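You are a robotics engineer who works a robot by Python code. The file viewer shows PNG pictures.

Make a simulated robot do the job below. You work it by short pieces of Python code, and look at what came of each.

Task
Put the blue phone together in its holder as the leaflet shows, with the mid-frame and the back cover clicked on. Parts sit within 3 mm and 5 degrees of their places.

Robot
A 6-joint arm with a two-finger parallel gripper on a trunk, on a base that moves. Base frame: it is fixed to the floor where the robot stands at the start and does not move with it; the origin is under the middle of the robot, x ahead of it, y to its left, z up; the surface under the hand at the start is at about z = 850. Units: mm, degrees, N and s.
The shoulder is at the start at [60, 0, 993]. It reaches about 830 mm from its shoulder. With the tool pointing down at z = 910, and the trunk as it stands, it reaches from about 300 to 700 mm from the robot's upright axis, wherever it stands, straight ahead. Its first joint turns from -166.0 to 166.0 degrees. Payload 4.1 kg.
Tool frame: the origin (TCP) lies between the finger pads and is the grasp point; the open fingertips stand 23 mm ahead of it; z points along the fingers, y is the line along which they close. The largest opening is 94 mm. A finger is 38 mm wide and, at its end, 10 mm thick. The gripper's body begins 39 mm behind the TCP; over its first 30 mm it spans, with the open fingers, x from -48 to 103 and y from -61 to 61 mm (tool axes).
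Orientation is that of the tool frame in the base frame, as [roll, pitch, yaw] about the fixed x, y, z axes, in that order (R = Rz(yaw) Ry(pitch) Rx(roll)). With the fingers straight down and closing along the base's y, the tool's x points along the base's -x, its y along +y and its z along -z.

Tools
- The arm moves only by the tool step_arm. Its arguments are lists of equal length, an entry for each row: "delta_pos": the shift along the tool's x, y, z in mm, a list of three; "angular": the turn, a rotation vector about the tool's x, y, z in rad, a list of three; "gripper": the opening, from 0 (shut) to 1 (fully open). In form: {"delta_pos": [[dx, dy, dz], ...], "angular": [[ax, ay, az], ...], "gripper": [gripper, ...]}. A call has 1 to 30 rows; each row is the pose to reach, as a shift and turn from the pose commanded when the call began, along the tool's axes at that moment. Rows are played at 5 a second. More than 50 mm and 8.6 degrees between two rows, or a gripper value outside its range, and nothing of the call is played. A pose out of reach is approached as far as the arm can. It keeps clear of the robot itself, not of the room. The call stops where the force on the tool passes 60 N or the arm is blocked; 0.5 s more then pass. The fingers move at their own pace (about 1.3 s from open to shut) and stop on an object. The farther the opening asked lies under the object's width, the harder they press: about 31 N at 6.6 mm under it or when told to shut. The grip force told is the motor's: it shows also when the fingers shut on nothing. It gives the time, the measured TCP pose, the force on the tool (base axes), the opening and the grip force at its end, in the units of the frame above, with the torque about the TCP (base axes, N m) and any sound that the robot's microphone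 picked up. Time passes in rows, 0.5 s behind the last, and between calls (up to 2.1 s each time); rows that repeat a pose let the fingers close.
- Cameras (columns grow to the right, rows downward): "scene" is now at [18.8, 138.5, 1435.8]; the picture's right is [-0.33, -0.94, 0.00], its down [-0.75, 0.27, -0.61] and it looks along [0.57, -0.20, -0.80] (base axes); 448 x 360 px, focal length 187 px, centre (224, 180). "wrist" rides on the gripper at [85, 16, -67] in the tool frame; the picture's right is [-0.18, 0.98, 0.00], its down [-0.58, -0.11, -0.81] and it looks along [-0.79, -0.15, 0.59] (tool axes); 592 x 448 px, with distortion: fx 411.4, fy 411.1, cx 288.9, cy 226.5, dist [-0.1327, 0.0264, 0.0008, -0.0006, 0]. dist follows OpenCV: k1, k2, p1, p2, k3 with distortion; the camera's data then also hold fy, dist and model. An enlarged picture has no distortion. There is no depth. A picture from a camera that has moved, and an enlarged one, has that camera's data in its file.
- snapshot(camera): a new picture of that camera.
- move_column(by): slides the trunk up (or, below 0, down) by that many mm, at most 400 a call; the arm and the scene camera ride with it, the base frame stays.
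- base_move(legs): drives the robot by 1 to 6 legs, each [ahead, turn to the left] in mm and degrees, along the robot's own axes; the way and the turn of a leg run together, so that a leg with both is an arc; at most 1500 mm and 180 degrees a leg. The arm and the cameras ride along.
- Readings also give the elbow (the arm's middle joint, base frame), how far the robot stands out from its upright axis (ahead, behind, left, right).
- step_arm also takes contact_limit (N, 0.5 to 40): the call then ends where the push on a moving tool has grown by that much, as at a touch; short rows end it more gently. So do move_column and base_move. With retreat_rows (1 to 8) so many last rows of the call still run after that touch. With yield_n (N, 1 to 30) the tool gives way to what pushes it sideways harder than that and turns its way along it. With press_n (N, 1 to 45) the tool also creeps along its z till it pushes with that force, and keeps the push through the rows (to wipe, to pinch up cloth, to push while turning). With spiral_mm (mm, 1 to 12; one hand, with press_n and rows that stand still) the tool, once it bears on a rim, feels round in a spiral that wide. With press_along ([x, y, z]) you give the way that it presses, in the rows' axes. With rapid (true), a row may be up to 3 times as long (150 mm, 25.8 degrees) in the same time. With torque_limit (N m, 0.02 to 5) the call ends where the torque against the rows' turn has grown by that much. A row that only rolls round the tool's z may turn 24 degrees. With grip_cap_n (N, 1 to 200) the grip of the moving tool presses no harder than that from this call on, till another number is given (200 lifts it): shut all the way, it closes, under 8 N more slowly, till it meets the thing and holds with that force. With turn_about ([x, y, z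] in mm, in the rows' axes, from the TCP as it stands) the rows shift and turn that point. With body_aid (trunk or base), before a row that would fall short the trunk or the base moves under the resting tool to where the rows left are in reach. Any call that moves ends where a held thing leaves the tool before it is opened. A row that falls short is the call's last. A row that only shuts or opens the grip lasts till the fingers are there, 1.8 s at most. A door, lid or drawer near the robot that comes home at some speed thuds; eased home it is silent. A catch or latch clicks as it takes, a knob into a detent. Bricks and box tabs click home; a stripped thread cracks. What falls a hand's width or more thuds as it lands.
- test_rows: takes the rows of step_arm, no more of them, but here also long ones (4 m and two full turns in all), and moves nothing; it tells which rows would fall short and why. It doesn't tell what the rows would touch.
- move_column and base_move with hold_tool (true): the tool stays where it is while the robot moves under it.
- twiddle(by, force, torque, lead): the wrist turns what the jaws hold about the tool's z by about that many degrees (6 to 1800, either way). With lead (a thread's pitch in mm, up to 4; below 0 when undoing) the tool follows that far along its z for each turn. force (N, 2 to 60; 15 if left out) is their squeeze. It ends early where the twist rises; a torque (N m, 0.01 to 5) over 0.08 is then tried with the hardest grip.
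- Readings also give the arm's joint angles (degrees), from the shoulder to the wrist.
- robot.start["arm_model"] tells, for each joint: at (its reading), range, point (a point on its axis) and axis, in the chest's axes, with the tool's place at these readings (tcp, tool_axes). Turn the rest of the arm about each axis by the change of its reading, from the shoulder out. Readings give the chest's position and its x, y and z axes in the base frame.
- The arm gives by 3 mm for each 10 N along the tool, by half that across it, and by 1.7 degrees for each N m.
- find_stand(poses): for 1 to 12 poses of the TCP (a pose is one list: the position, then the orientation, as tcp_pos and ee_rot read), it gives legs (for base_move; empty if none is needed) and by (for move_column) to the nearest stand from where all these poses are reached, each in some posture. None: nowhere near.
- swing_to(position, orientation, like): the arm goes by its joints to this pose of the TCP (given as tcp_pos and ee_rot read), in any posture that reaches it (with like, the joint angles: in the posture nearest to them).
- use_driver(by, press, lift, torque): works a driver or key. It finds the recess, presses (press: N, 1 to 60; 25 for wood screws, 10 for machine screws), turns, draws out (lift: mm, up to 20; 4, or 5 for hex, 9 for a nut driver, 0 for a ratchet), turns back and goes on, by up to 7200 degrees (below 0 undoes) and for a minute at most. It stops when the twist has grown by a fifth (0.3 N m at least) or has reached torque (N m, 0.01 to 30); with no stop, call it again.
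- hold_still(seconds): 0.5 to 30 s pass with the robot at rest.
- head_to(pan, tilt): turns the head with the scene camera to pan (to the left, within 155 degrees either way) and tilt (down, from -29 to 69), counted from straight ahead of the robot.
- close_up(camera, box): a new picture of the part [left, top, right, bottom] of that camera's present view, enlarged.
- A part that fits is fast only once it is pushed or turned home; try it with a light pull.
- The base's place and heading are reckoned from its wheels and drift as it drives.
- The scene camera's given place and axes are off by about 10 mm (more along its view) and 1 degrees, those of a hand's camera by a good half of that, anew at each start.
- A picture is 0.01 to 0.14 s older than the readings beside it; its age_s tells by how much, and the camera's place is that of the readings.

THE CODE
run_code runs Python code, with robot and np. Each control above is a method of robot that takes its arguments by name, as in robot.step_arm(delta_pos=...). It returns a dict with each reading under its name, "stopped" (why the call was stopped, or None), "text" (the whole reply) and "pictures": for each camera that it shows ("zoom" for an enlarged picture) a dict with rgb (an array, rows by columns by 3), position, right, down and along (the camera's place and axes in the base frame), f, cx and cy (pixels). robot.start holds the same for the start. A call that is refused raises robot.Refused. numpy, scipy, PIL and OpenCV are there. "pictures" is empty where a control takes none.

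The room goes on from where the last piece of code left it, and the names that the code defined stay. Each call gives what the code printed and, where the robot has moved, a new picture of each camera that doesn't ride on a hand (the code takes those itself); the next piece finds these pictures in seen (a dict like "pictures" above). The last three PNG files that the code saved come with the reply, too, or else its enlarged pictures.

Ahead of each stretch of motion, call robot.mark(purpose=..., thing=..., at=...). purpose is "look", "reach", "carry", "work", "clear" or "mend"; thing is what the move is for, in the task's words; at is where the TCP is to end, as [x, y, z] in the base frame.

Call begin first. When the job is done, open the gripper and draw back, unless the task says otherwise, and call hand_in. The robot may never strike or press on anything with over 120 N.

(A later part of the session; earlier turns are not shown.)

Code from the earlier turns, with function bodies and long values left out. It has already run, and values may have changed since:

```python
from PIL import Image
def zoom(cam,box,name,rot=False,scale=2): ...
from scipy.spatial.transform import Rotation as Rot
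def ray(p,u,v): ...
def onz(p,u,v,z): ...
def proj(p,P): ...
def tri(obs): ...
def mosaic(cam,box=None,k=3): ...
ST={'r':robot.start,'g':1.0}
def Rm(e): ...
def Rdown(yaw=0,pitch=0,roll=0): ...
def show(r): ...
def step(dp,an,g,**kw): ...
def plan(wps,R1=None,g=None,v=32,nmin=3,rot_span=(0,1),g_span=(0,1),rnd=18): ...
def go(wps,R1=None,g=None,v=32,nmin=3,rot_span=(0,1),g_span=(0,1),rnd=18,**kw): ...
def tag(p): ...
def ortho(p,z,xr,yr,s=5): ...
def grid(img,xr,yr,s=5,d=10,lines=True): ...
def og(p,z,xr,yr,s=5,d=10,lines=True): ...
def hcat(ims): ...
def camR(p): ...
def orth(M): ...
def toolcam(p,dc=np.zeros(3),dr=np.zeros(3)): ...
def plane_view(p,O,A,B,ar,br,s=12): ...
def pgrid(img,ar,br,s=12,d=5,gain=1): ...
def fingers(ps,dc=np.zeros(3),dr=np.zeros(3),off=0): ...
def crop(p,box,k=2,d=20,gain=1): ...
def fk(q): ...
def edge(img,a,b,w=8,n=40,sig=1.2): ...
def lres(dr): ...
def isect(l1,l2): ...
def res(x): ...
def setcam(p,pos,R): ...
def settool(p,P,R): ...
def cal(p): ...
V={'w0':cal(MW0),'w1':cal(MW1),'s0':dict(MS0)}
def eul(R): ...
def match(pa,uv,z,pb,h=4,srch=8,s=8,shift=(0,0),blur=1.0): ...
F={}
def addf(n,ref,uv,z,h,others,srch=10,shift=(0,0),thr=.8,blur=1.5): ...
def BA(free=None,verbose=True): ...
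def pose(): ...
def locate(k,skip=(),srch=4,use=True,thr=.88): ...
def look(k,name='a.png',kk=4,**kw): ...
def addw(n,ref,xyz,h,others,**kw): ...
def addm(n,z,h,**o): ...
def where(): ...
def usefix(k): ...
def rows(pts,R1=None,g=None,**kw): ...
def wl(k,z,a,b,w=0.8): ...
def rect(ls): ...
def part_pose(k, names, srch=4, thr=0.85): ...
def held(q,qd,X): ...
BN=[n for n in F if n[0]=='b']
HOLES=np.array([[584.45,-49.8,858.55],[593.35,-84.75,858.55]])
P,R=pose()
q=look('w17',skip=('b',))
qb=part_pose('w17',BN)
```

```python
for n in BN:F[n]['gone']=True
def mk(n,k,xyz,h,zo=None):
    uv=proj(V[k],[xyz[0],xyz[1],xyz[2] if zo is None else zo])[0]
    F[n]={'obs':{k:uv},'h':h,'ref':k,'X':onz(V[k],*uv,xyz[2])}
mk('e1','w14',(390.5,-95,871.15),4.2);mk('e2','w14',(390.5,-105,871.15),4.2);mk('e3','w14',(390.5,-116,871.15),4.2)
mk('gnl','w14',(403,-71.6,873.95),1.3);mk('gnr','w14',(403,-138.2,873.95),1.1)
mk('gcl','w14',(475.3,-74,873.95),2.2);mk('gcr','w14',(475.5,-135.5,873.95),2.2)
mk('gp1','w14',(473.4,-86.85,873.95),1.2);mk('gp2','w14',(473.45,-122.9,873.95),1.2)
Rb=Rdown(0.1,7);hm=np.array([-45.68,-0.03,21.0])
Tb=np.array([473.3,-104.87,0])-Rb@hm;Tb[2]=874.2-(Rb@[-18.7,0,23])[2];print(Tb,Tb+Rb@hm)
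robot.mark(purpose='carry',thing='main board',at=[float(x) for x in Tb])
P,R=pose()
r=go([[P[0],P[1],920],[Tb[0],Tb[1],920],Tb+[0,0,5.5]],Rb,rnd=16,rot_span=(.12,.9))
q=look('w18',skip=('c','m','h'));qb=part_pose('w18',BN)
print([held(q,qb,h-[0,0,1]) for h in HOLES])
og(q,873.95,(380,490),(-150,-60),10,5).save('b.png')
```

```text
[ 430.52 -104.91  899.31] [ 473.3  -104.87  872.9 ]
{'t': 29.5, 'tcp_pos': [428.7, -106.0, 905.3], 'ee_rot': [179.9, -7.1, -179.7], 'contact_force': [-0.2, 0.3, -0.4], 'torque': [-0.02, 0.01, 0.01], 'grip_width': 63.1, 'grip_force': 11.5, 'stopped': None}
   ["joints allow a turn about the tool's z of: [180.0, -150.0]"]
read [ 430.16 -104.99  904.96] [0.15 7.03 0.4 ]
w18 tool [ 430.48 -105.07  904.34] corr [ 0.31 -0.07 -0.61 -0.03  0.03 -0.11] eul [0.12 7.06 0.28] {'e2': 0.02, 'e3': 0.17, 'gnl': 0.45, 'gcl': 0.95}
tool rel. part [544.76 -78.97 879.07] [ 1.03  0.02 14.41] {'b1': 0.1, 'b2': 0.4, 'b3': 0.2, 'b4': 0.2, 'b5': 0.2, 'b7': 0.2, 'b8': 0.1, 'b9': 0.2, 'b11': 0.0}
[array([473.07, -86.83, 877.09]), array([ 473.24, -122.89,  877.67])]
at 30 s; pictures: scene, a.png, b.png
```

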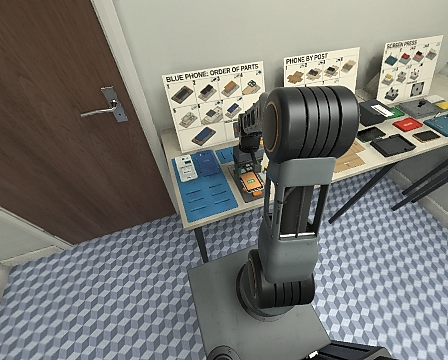

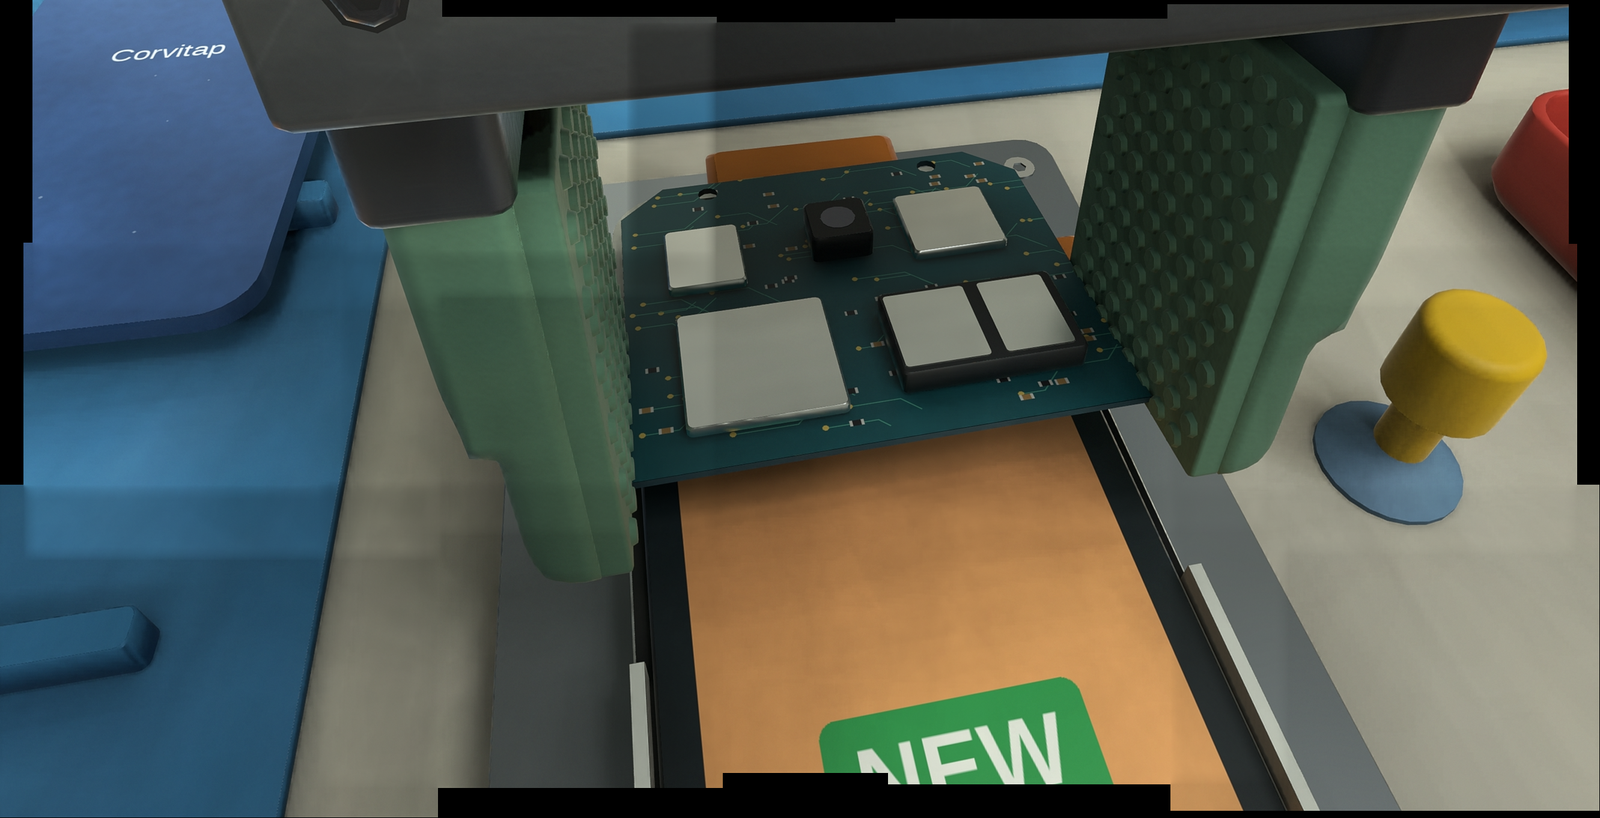

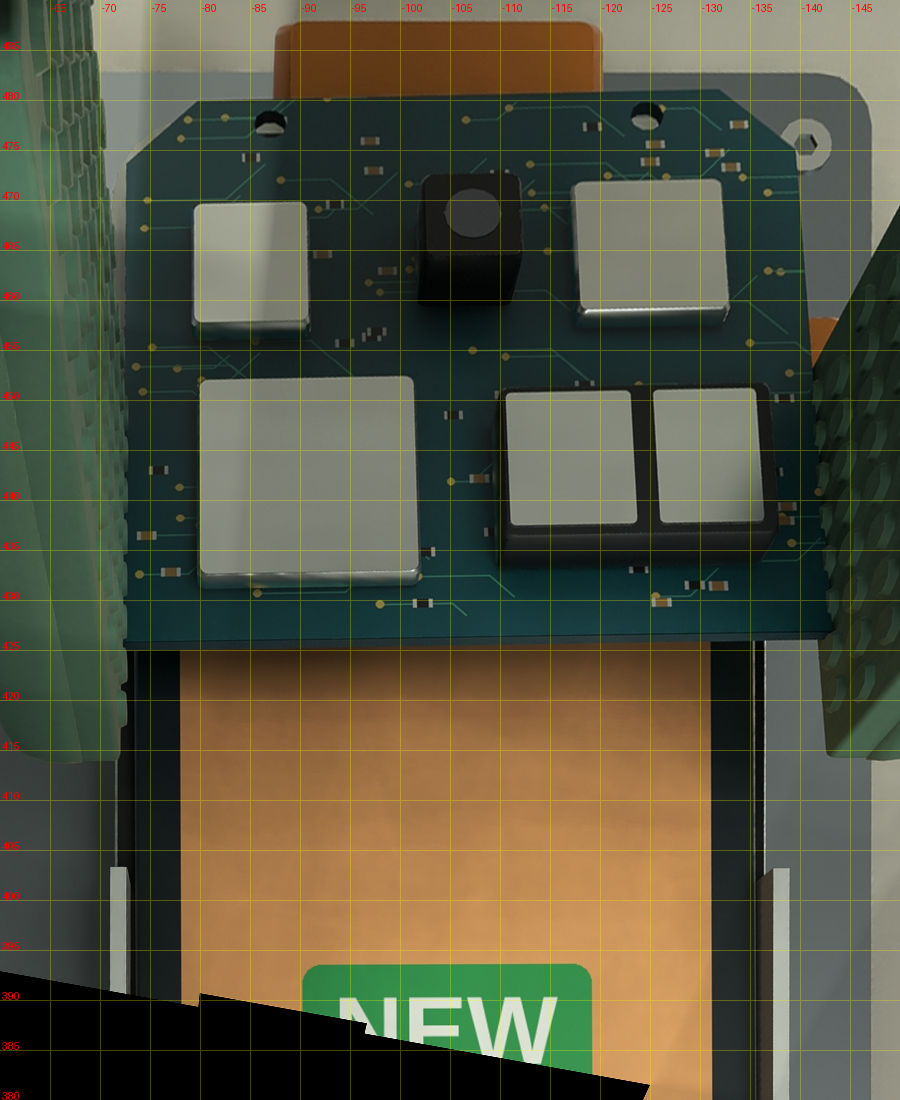

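```python
for n in('e1','e2','e3','gcl','gcr'):F.pop(n)
mk('e1','w14',(393.3,-91.6,871.15),2);mk('e2','w14',(393.4,-118.9,871.15),2);mk('e3','w14',(391.7,-106,871.15),3.5)
for f in F.values():f['obs'].pop('w18',None)
locate('w18',skip=('m','h','gp'),thr=.8)
hcat([og(V['w14'],873.95,(380,410),(-145,-65),11,5),og(V['w18'],873.95,(380,410),(-145,-65),11,5)]).save('b.png')
for k in('w14','w18'):
    wl(k,873.95,(392,-70.8),(401,-70.8));wl(k,873.95,(373,-139.1),(385,-139.1));wl(k,873.95,(403.3,-71.2),(403.3,-72.1),.7);wl(k,873.95,(403.3,-137.8),(403.3,-138.7),.7)
print([held(V['w18'],qb,h-[0,0,1]) for h in HOLES])
```

```text
w18 tool [ 430.45 -104.85  904.57] corr [ 0.29  0.15 -0.39 -0.12  0.09 -0.01] eul [0.03 7.12 0.38] {'ctx': 0.02, 'cd2': 0.06, 'gnl': 0.29, 'e1': 0.02, 'e2': 0.07, 'e3': 0.07}
  line [392.   -70.84] [401.   -70.82] ang 0.08 n 40
  line [ 373.   -139.05] [ 385.   -139.05] ang -0.00 n 40
  line [403.35 -71.2 ] [403.37 -72.1 ] ang 1.31 n 40
  line [ 403.55 -137.8 ] [ 403.45 -138.7 ] ang -6.76 n 27
  line [392.   -70.83] [401.   -70.83] ang 0.00 n 40
  line [ 373.   -138.96] [ 385.   -138.95] ang 0.04 n 27
  line [403.31 -71.2 ] [403.34 -72.1 ] ang 1.92 n 40
  line [ 403.35 -137.8 ] [ 403.35 -138.7 ] ang 0.00 n 40
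[array([472.98, -86.58, 877.24]), array([ 473.22, -122.64,  877.88])]
at 30 s; pictures: b.png
```

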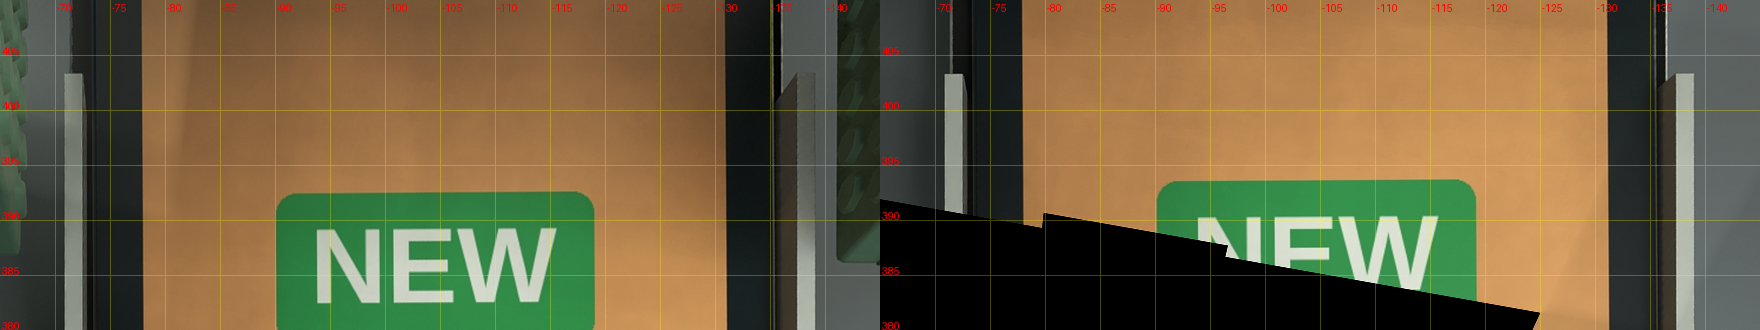

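```python
F.pop('gnl');F.pop('gnr')
mk('gnl','w18',(403,-71.6,873.95),1.3);mk('gnr','w18',(403,-138.2,873.95),1.3)
mk('hs2','w18',(475.4,-140.3,858.7),2.0,873.95)
P,R=pose()
r=rows([P+[.1,-.1,-1.2],P+[.15,-.2,-2.3],P+[.15,-.2,-3.0]],contact_limit=2.5)
q=look('w19',skip=('m','hs1','gp'),thr=.8);qb=part_pose('w19',BN)
print([held(q,qb,h-[0,0,1]) for h in HOLES])
og(q,873.95,(455,490),(-145,-65),18,5,False).save('b.png')
```

```text
{'t': 30.4, 'tcp_pos': [428.5, -107.0, 902.1], 'ee_rot': [179.9, -7.1, -179.7], 'contact_force': [0.5, 0.0, 0.5], 'torque': [-0.02, 0.01, 0.01], 'grip_width': 63.1, 'grip_force': 11.3, 'stopped': None}
   ["joints allow a turn about the tool's z of: [180.0, -150.0]"]
read [ 430.74 -104.94  901.12] [0.18 7.05 0.42]
w19 tool [ 430.47 -106.29  901.31] corr [-0.27 -1.36  0.19 -0.08  0.05  0.02] eul [0.1  7.1  0.43] {'ctx': 0.02, 'cd2': 0.05, 'e1': 0.05, 'e2': 0.05, 'e3': 0.03, 'gnl': 0.03, 'gnr': 0.05}
tool rel. part [544.76 -78.97 879.07] [ 1.03  0.01 14.41] {'b1': 0.1, 'b2': 0.4, 'b3': 0.2, 'b4': 0.2, 'b5': 0.2, 'b7': 0.2, 'b8': 0.1, 'b9': 0.2, 'b11': 0.0}
[array([473.  , -87.95, 874.03]), array([ 473.26, -124.01,  874.62])]
at 30 s; pictures: scene, a.png, b.png
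```

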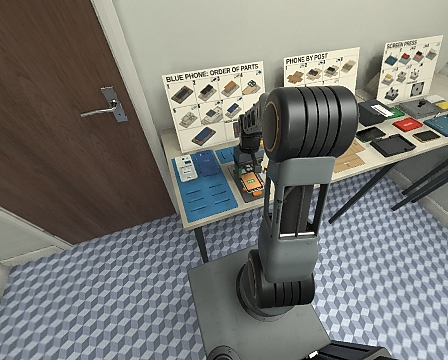

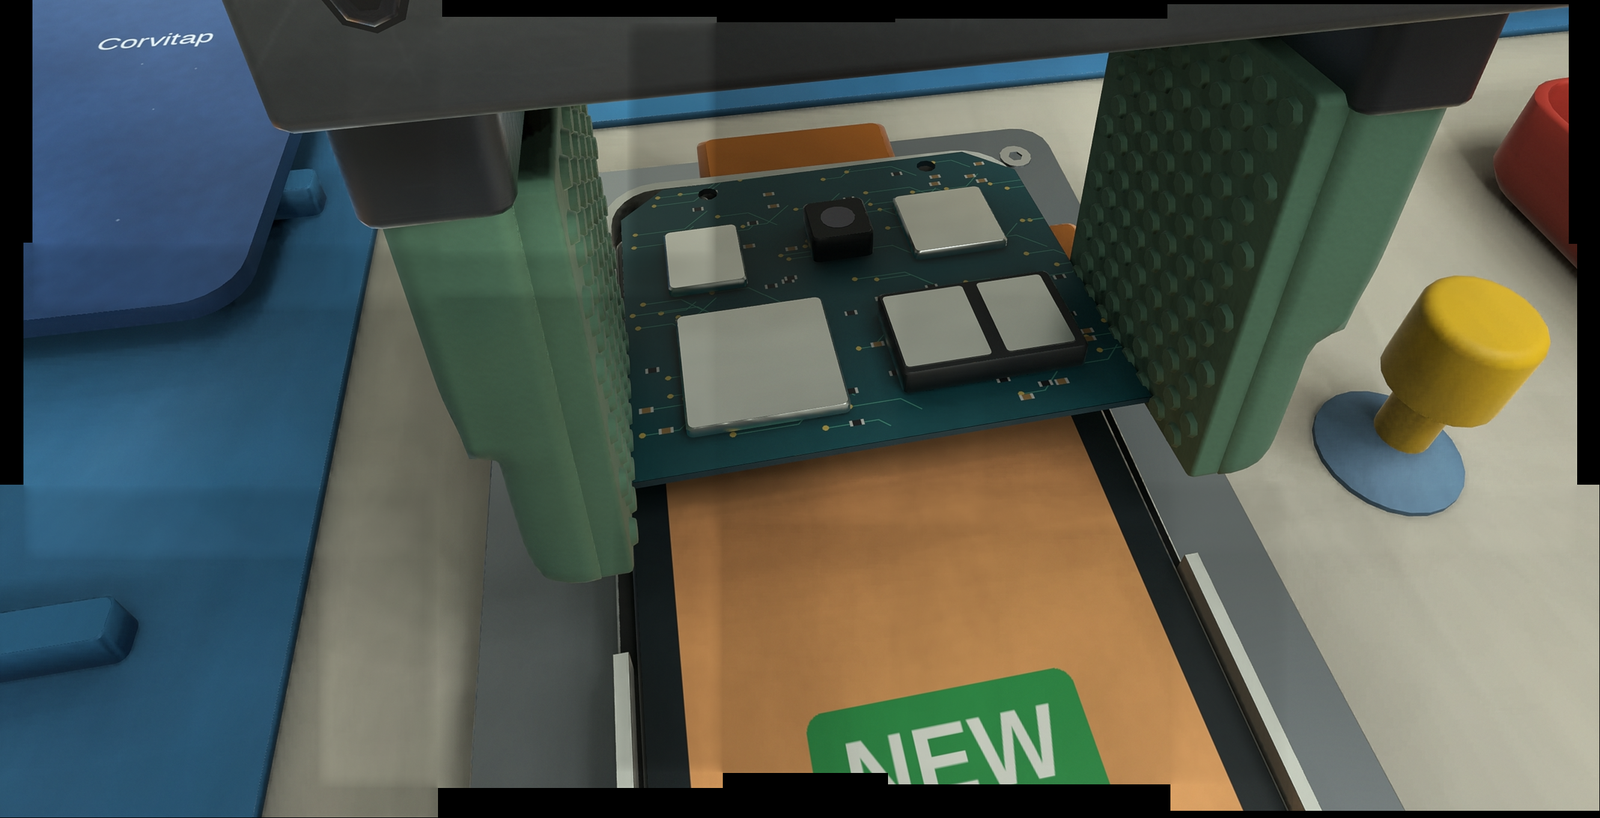

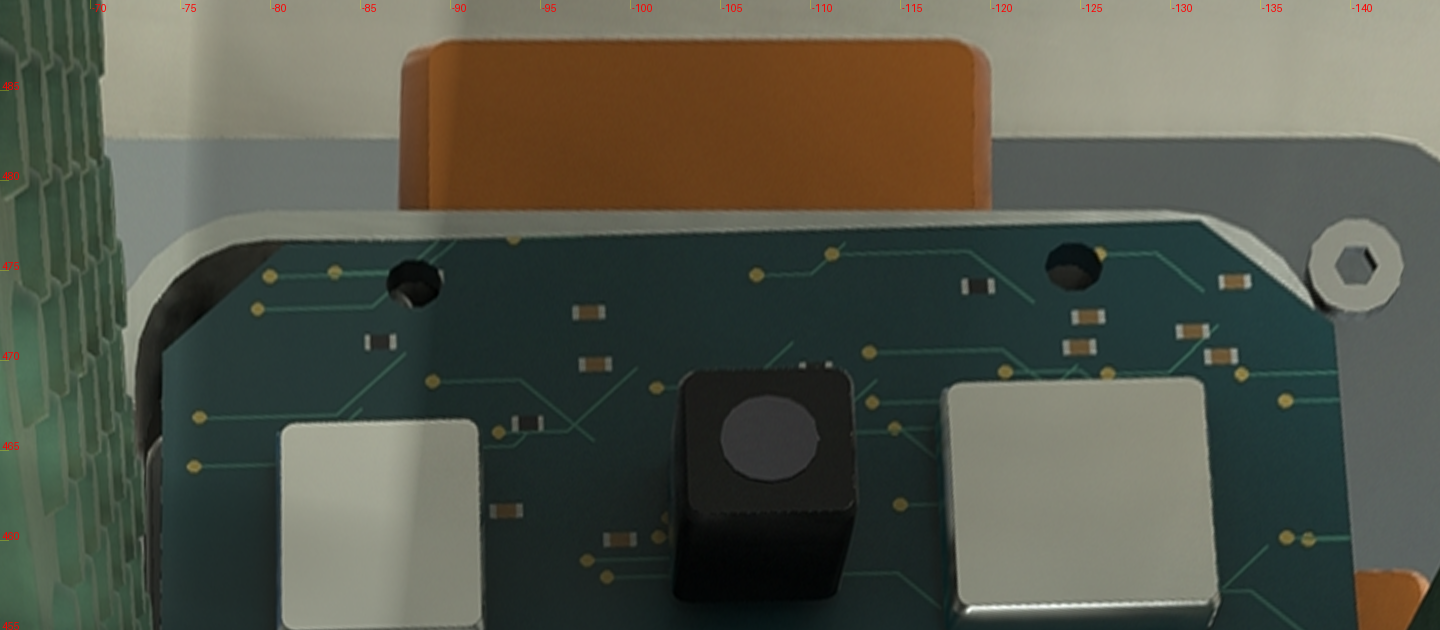

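```python
def bcheck(k):
    global q,qb
    q=look(k,skip=('m','hs1','gp'),thr=.8,name='c0.png');qb=part_pose(k,BN)
    print([held(q,qb,h-[0,0,1]) for h in HOLES],'tip z',(q['Pt']+q['Rt']@[-18.7,0,23])[2])
    og(q,873.95,(455,490),(-145,-65),18,5,False).save('b.png')
P,R=pose()
r=rows([P+[.1,.5,0],P+[.15,.85,-.2]],contact_limit=2.5)
bcheck('w20')
```

```text
{'t': 31.2, 'tcp_pos': [428.5, -106.9, 901.9], 'ee_rot': [179.9, -7.1, -179.7], 'contact_force': [-0.1, 0.0, -0.4], 'torque': [-0.01, 0.02, 0.0], 'grip_width': 63.1, 'grip_force': 11.3, 'stopped': None}
   ["joints allow a turn about the tool's z of: [180.0, -150.0]"]
read [ 430.66 -104.81  900.94] [0.19 7.04 0.43]
w20 tool [ 430.44 -106.07  901.12] corr [-0.22 -1.26  0.18 -0.09  0.05  0.01] eul [0.1  7.09 0.43] {'ctx': 0.02, 'cd2': 0.06, 'e1': 0.05, 'e2': 0.07, 'e3': 0.02, 'gnl': 0.05, 'gnr': 0.05}
tool rel. part [544.76 -78.97 879.07] [ 1.03  0.02 14.41] {'b1': 0.1, 'b2': 0.4, 'b3': 0.2, 'b4': 0.2, 'b5': 0.2, 'b7': 0.2, 'b8': 0.1, 'b9': 0.3, 'b11': 0.1}
[array([472.97, -87.72, 873.84]), array([ 473.25, -123.78,  874.43])] tip z 875.9863952001685
at 31 s; pictures: scene, c0.png, b.png
```

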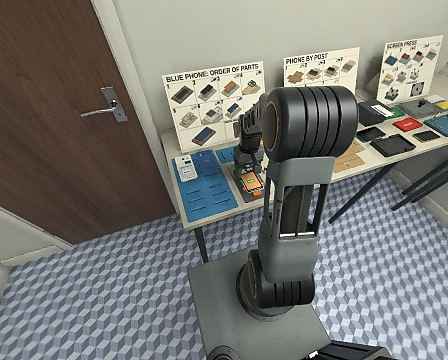

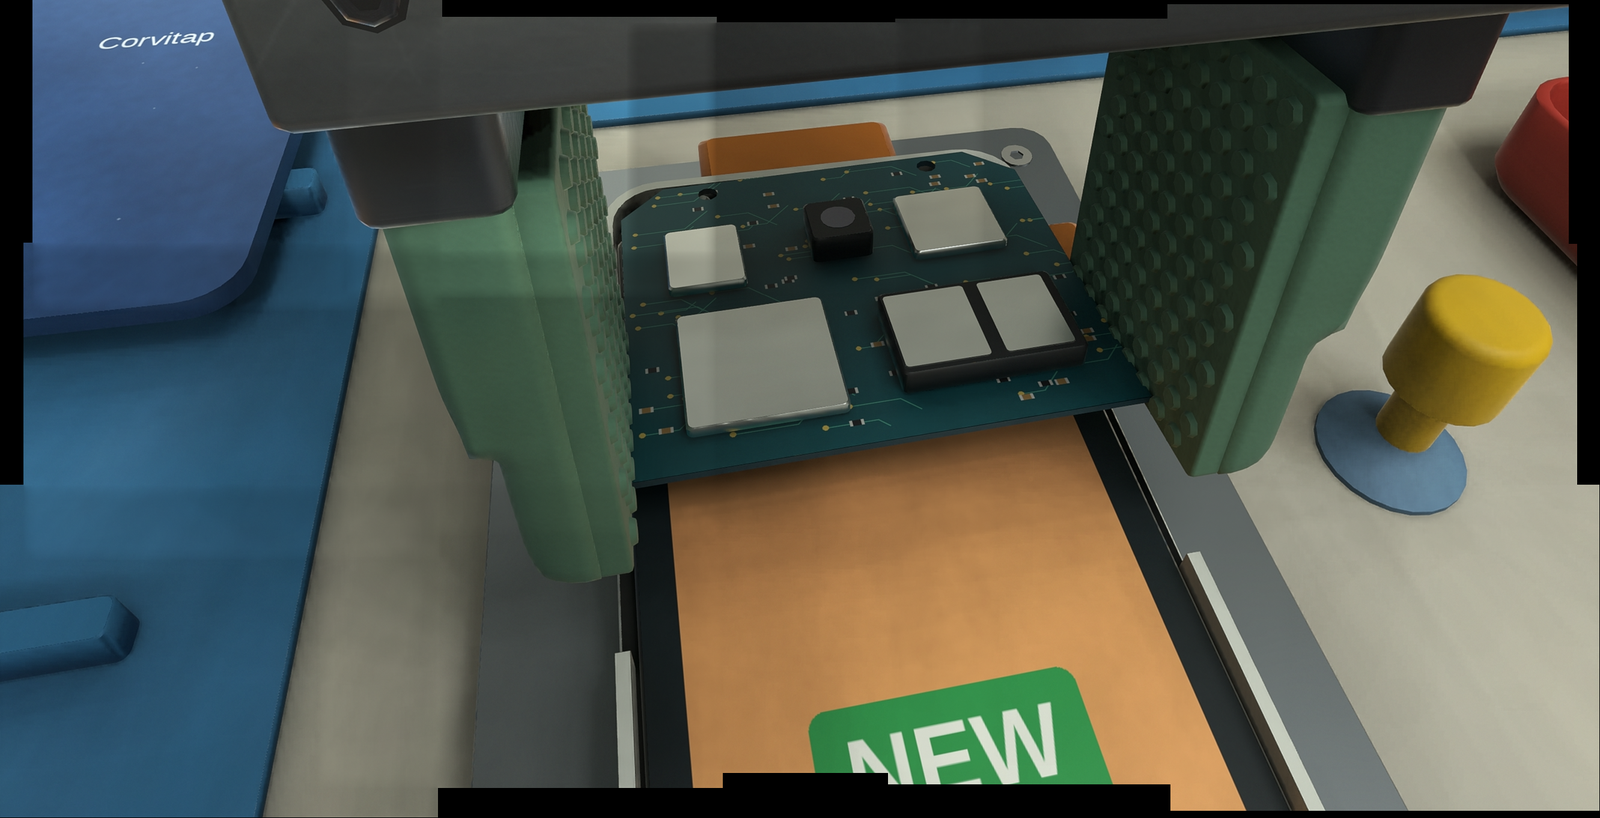

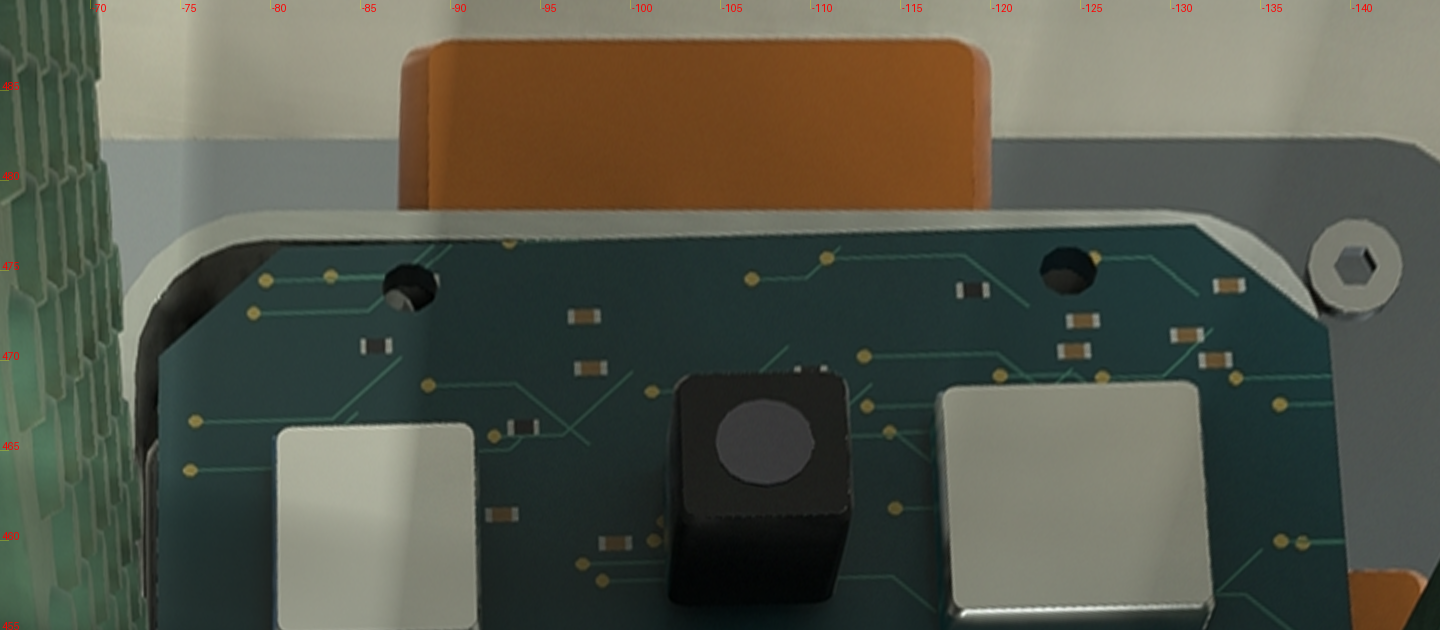

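```python
P,R=pose()
r=rows([P+[.1,.7,-.1],P+[.15,.7,-.6],P+[.15,.7,-1.2],P+[.15,.7,-1.6]],contact_limit=2.5)
bcheck('w21')
```

```text
{'t': 32.2, 'tcp_pos': [429.2, -106.6, 901.7], 'ee_rot': [179.9, -7.1, -179.7], 'contact_force': [0.1, 0.8, 0.8], 'torque': [-0.02, -0.03, 0.0], 'grip_width': 63.1, 'grip_force': 11.1, 'stopped': None}
   ["joints allow a turn about the tool's z of: [180.0, -150.0]"]
read [ 430.56 -105.96  900.12] [0.17 7.05 0.48]
w21 tool [ 430.81 -105.28  899.38] corr [ 0.25  0.68 -0.74 -0.08  0.04 -0.05] eul [0.08 7.1  0.43] {'ctx': 0.04, 'cd2': 0.07, 'e1': 0.04, 'e2': 0.04, 'e3': 0.01, 'gnl': 0.07, 'gnr': 0.03}
tool rel. part [544.76 -78.97 879.07] [ 1.03  0.01 14.41] {'b1': 0.1, 'b2': 0.4, 'b3': 0.2, 'b4': 0.2, 'b5': 0.2, 'b7': 0.2, 'b8': 0.1, 'b9': 0.3, 'b11': 0.0}
[array([473.33, -86.95, 872.09]), array([ 473.59, -123.01,  872.7 ])] tip z 874.249023737322
at 32 s; pictures: scene, c0.png, b.png
```

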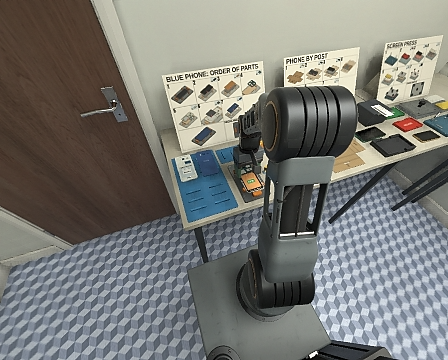

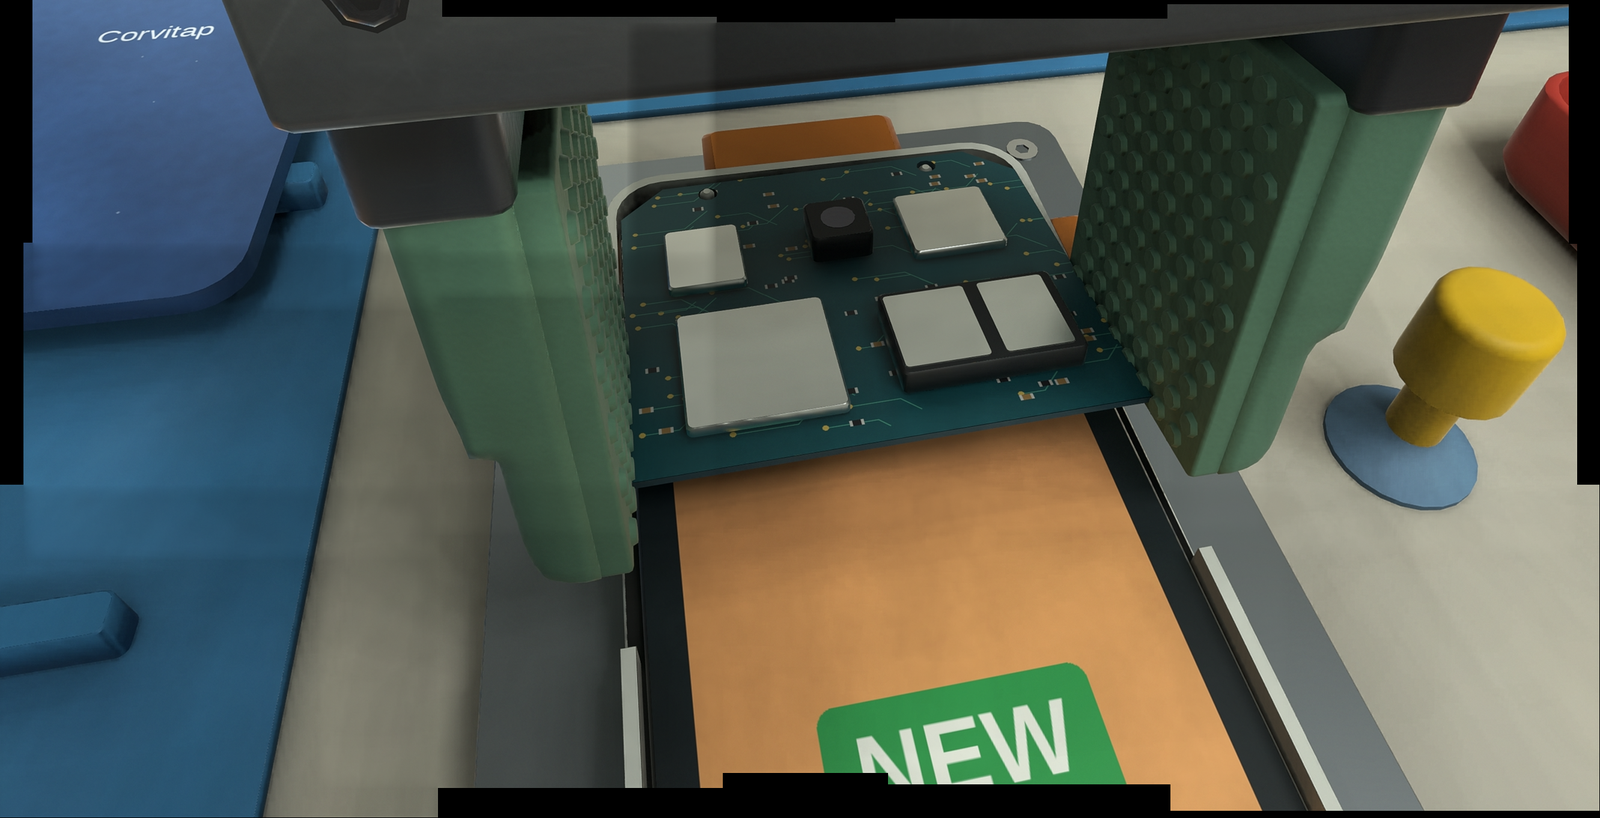

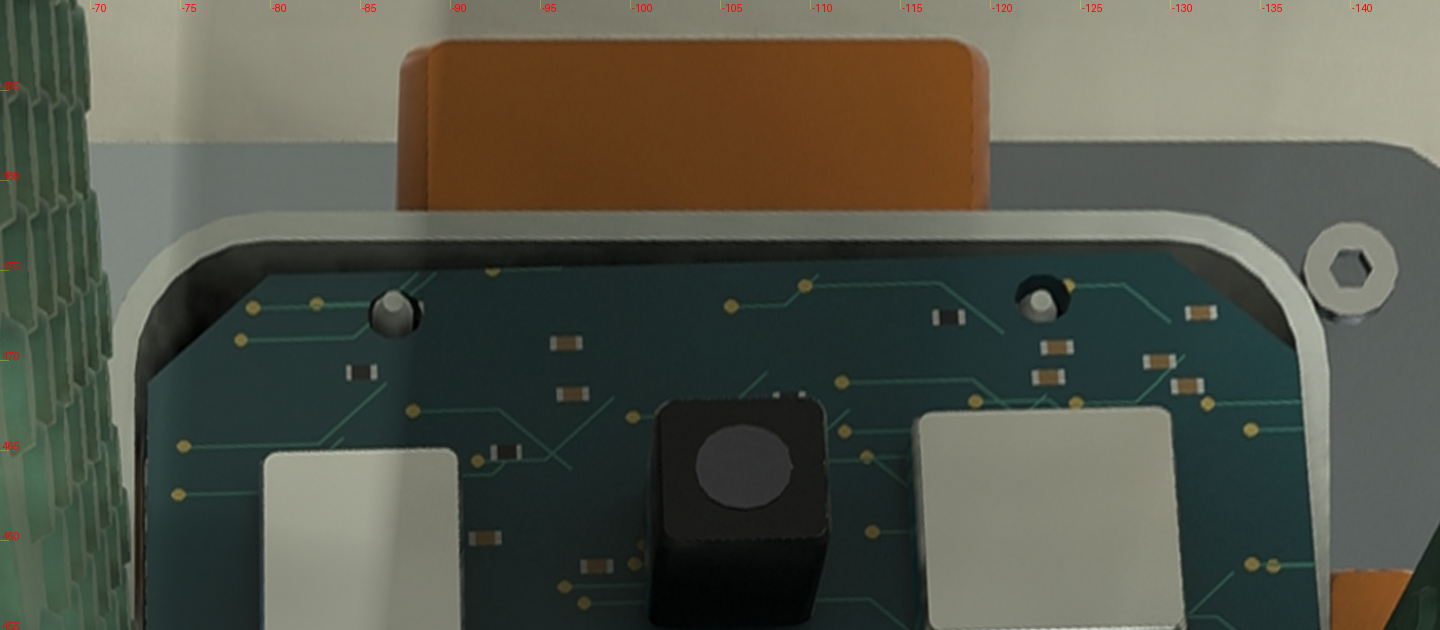

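```python
robot.mark(purpose='clear',thing='main board',at=[430.8,-105.3,899.4])
r=step([[0,0,0]],[[0,0,0]],[76/94])
q=look('w22',skip=('m','hs1','gp'),thr=.8)
Rg=Rot.from_euler('z',14.3,degrees=True).as_matrix()
ST['guess']=(HOLES.mean(0)+Rg@(q['Pt']-[473.4,-104.9,872.15]),Rg@q['Rt'])
qb=part_pose('w22',BN)
print([held(q,qb,h) for h in HOLES],held(q,qb,[536.45,-80.75,858.55]),eul(q['Rt']@qb['Rt'].T@Rdown(14.3)))
hcat([og(V['w0'],863.25,(465,625),(-20,155),6,5),og(V['w1'],863.25,(465,625),(-20,155),6,5)]).save('b.png')
```

```text
{'t': 33.0, 'tcp_pos': [429.6, -106.7, 901.6], 'ee_rot': [179.8, -7.1, 179.7], 'contact_force': [0.0, 0.0, -0.6], 'torque': [0.01, 0.01, 0.0], 'grip_width': 75.9, 'grip_force': 0.1, 'stopped': None}
   ['mean force: [0.07, 0.34, 0.21]', "joints allow a turn about the tool's z of: [180.0, -150.0]"]
read [ 430.59 -105.51  899.94] [ 0.12  7.05 -0.11]
w22 tool [ 430.97 -105.54  899.49] corr [ 0.38 -0.03 -0.44 -0.05  0.01  0.04] eul [ 0.07  7.07 -0.08] {'ctx': 0.02, 'cd2': 0.01, 'e1': 0.04, 'e2': 0.07, 'e3': 0.02, 'gnl': 0.1, 'gnr': 0.07}
tool rel. part [547.71 -77.92 886.02] [ 0.1   7.02 14.13] {'b1': 0.1, 'b2': 0.6, 'b3': 0.2, 'b4': 0.1, 'b5': 0.1, 'b7': 0.1, 'b8': 0.1, 'b9': 0.1, 'b10': 0.2, 'b11': 0.1}
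[array([473.48, -87.31, 871.98]), array([ 473.53, -123.38,  872.  ])] [ 419.35 -105.53  872.03] [-0.03  0.04  0.09]
at 33 s; pictures: scene, a.png
```

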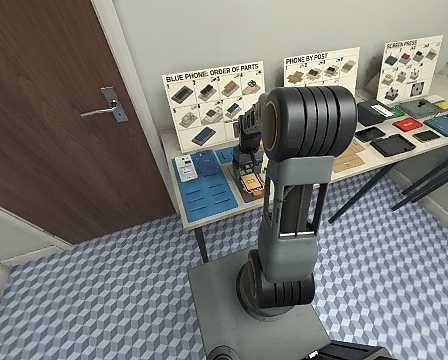

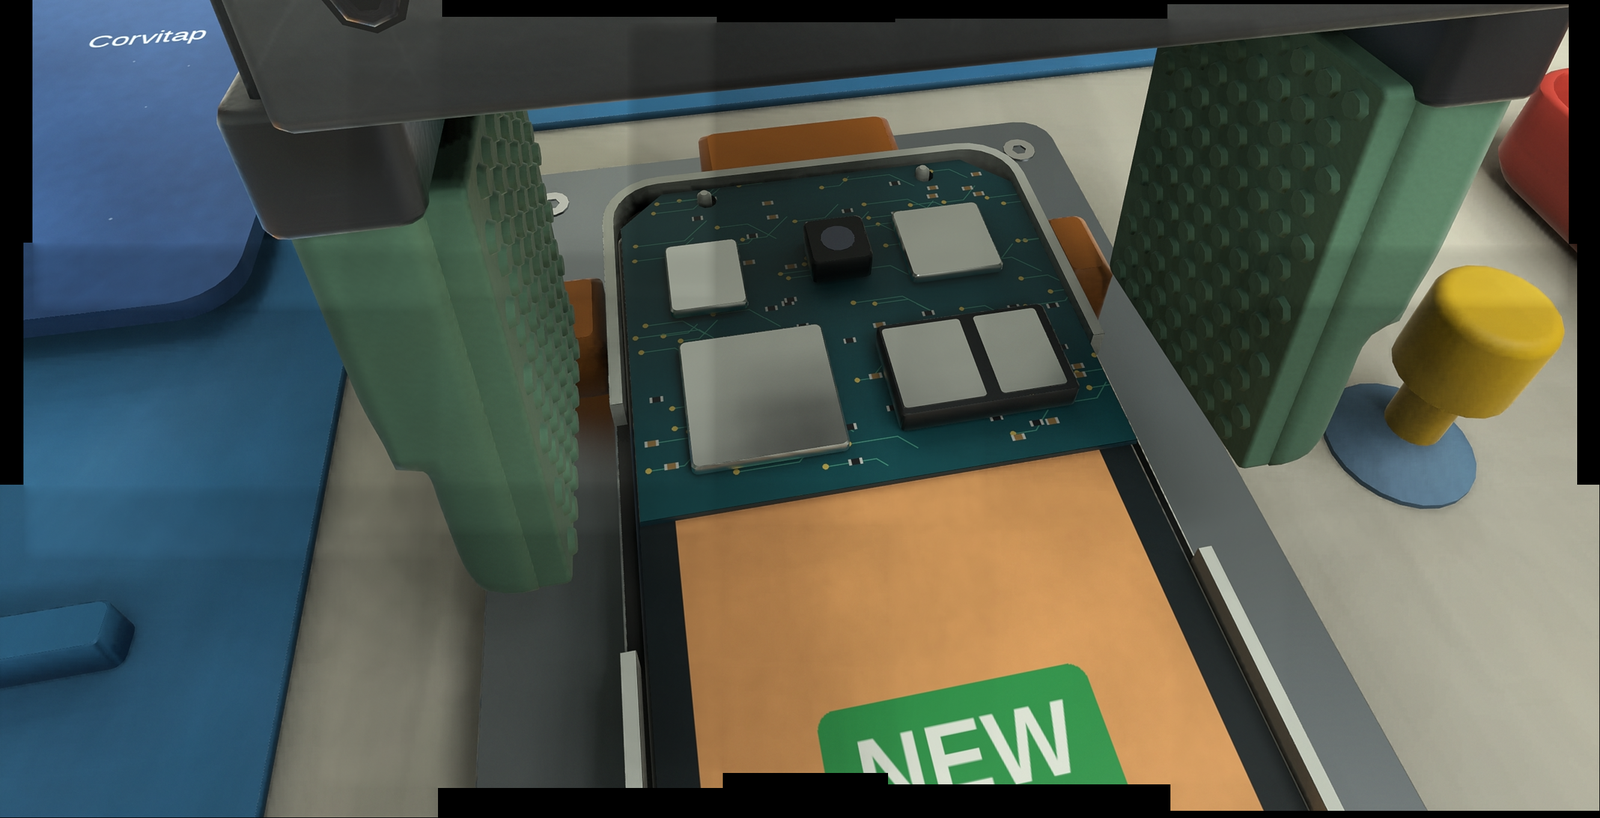

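```python
hcat([og(V['w0'],863.25,(465,625),(50,155),8,5),og(V['w1'],863.25,(465,625),(50,155),8,5)]).save('a.png')
def rot180(p,box,k,gain=1):
    h,w=p['rgb'].shape[:2];s=w/1600
    im=Image.fromarray(p['rgb']).rotate(180).crop([int(b*s) for b in box]);return im.resize((int(im.width*k),int(im.height*k)),Image.LANCZOS).point(lambda v:min(255,int(v*gain)))
hcat([rot180(V['w8'],(0,20,180,260),2.2),rot180(V['w1'],(590,70,880,360),2)]).save('b.png')
```

```text
at 33 s; pictures: a.png, b.png
```

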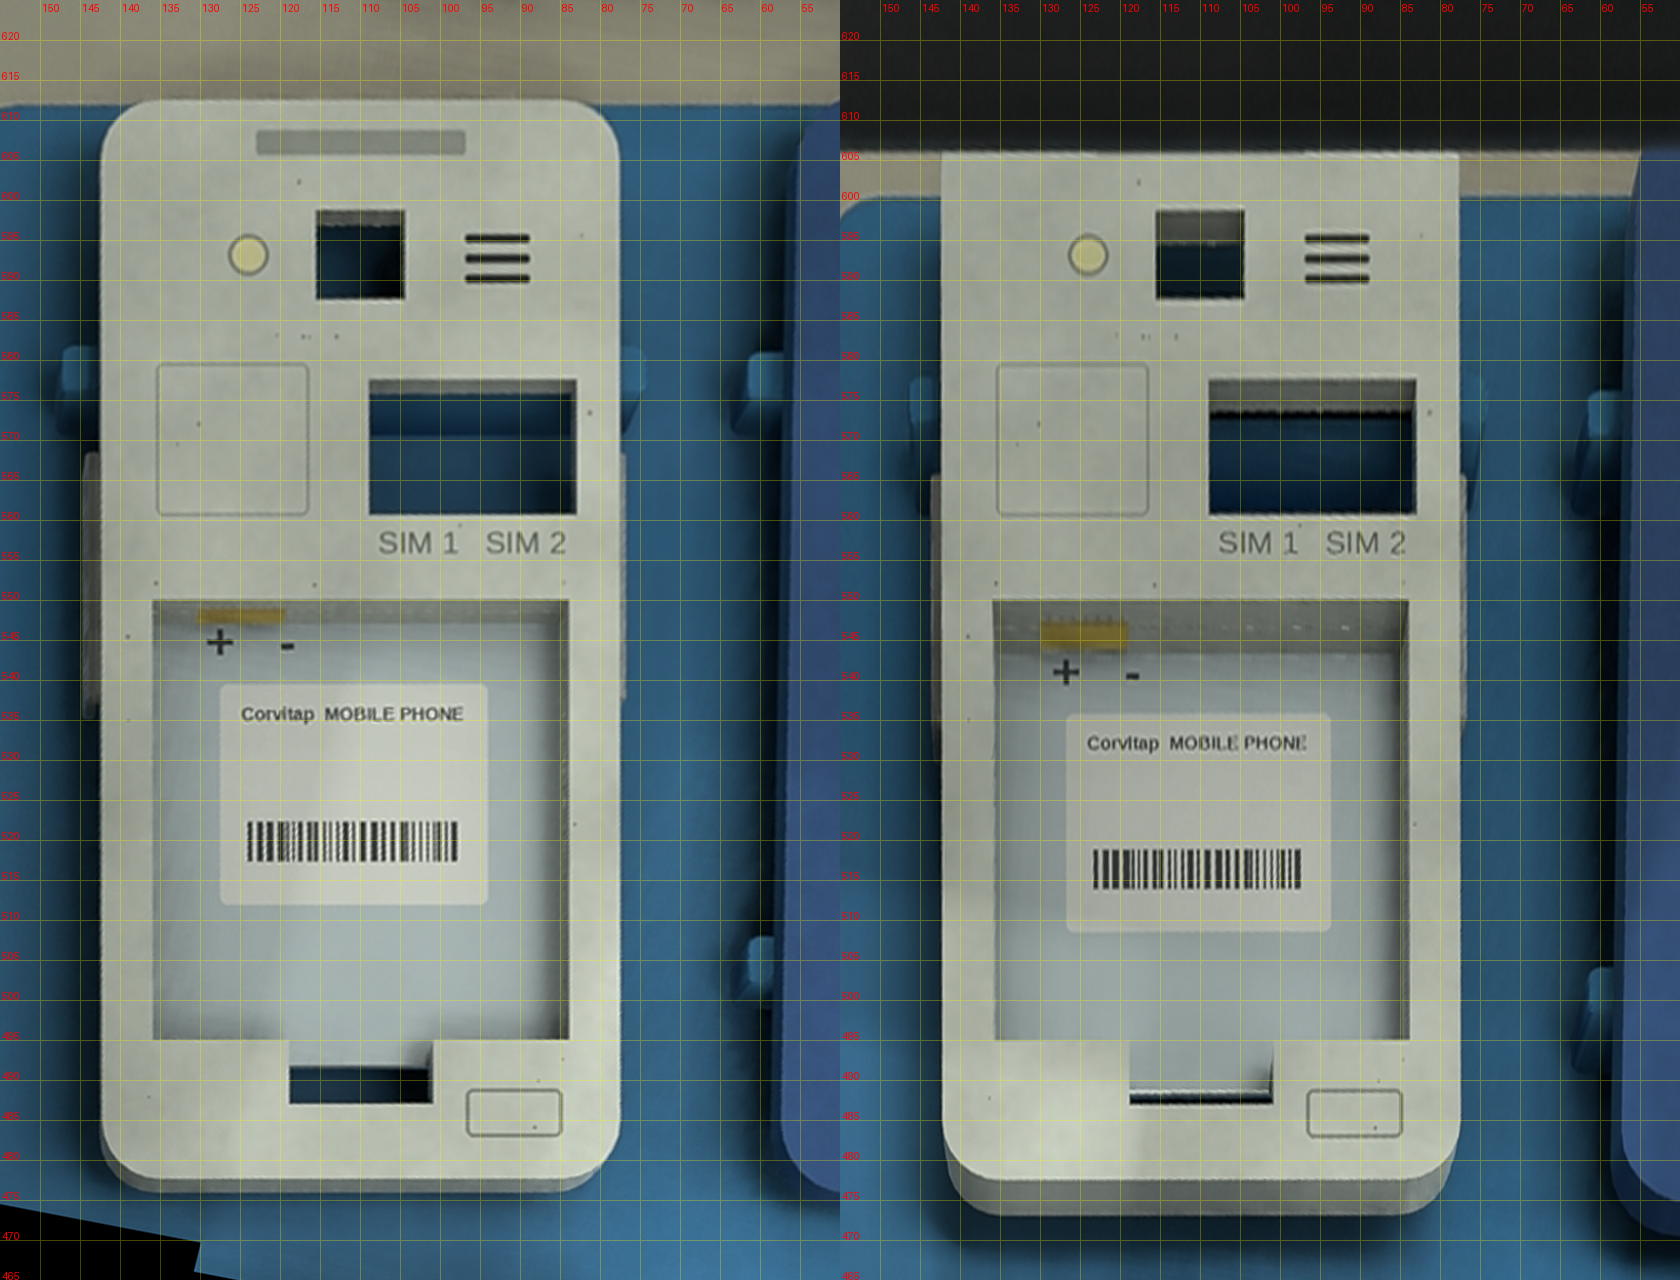

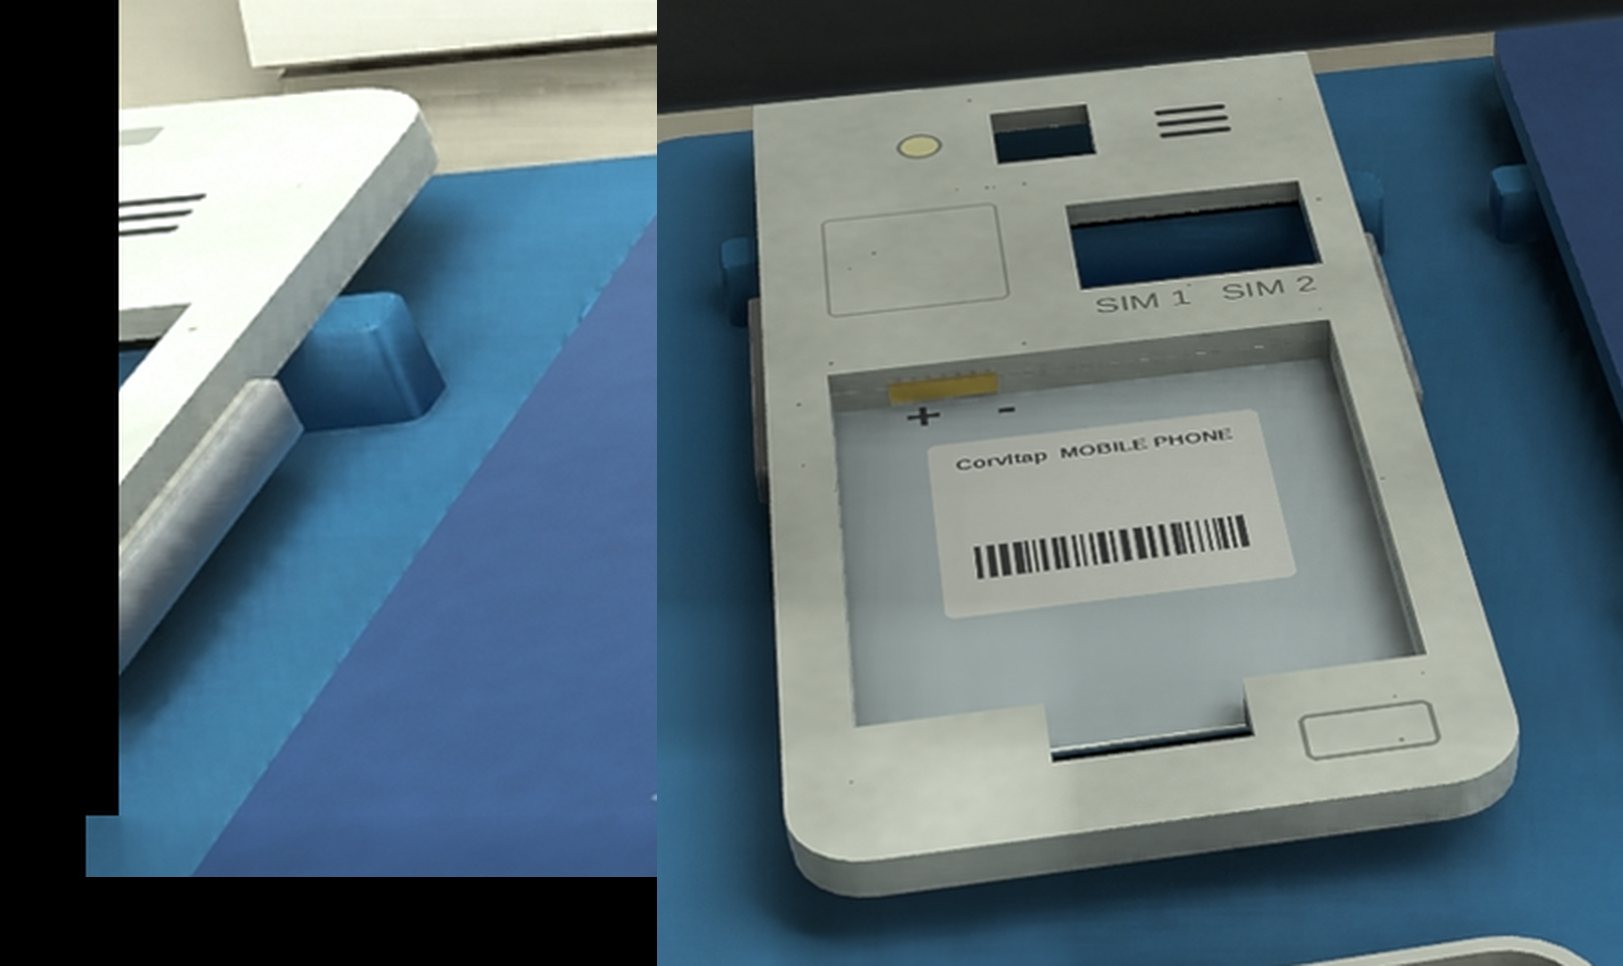

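```python
usefix('w22')
robot.mark(purpose='reach',thing='mid-frame',at=[517.5,110,883.9])
r=go([[431,-105.5,922],[517.5,110,917],[517.5,110,888.5]],Rdown(0),rnd=18,rot_span=(.08,.85))
q=look('w23')
og(q,863.25,(465,615),(65,155),9,5).save('b.png')
```

```text
{'t': 36.0, 'tcp_pos': [515.4, 111.2, 889.5], 'ee_rot': [180.0, 0.1, -179.7], 'contact_force': [0.3, 0.2, 0.3], 'torque': [0.0, 0.04, -0.01], 'grip_width': 75.9, 'grip_force': 0.0, 'stopped': None}
   ["joints allow a turn about the tool's z of: [160.0, -180.0]"]
read [515.75 110.5  888.22] [-0.05 -0.14  0.31]
w23 tool [516.3  111.31 888.7 ] corr [ 0.55  0.81  0.48  0.03  0.01 -0.02] eul [-0.03 -0.13  0.3 ] {'msp': 0.06, 'ms1': 0.02, 'ms2': 0.01, 'mpl': 0.04, 'mtx': 0.03, 'mla': 0.06, 'mat1': 0.05, 'cd1': 0.03}
at 36 s; pictures: scene, a.png, b.png
```

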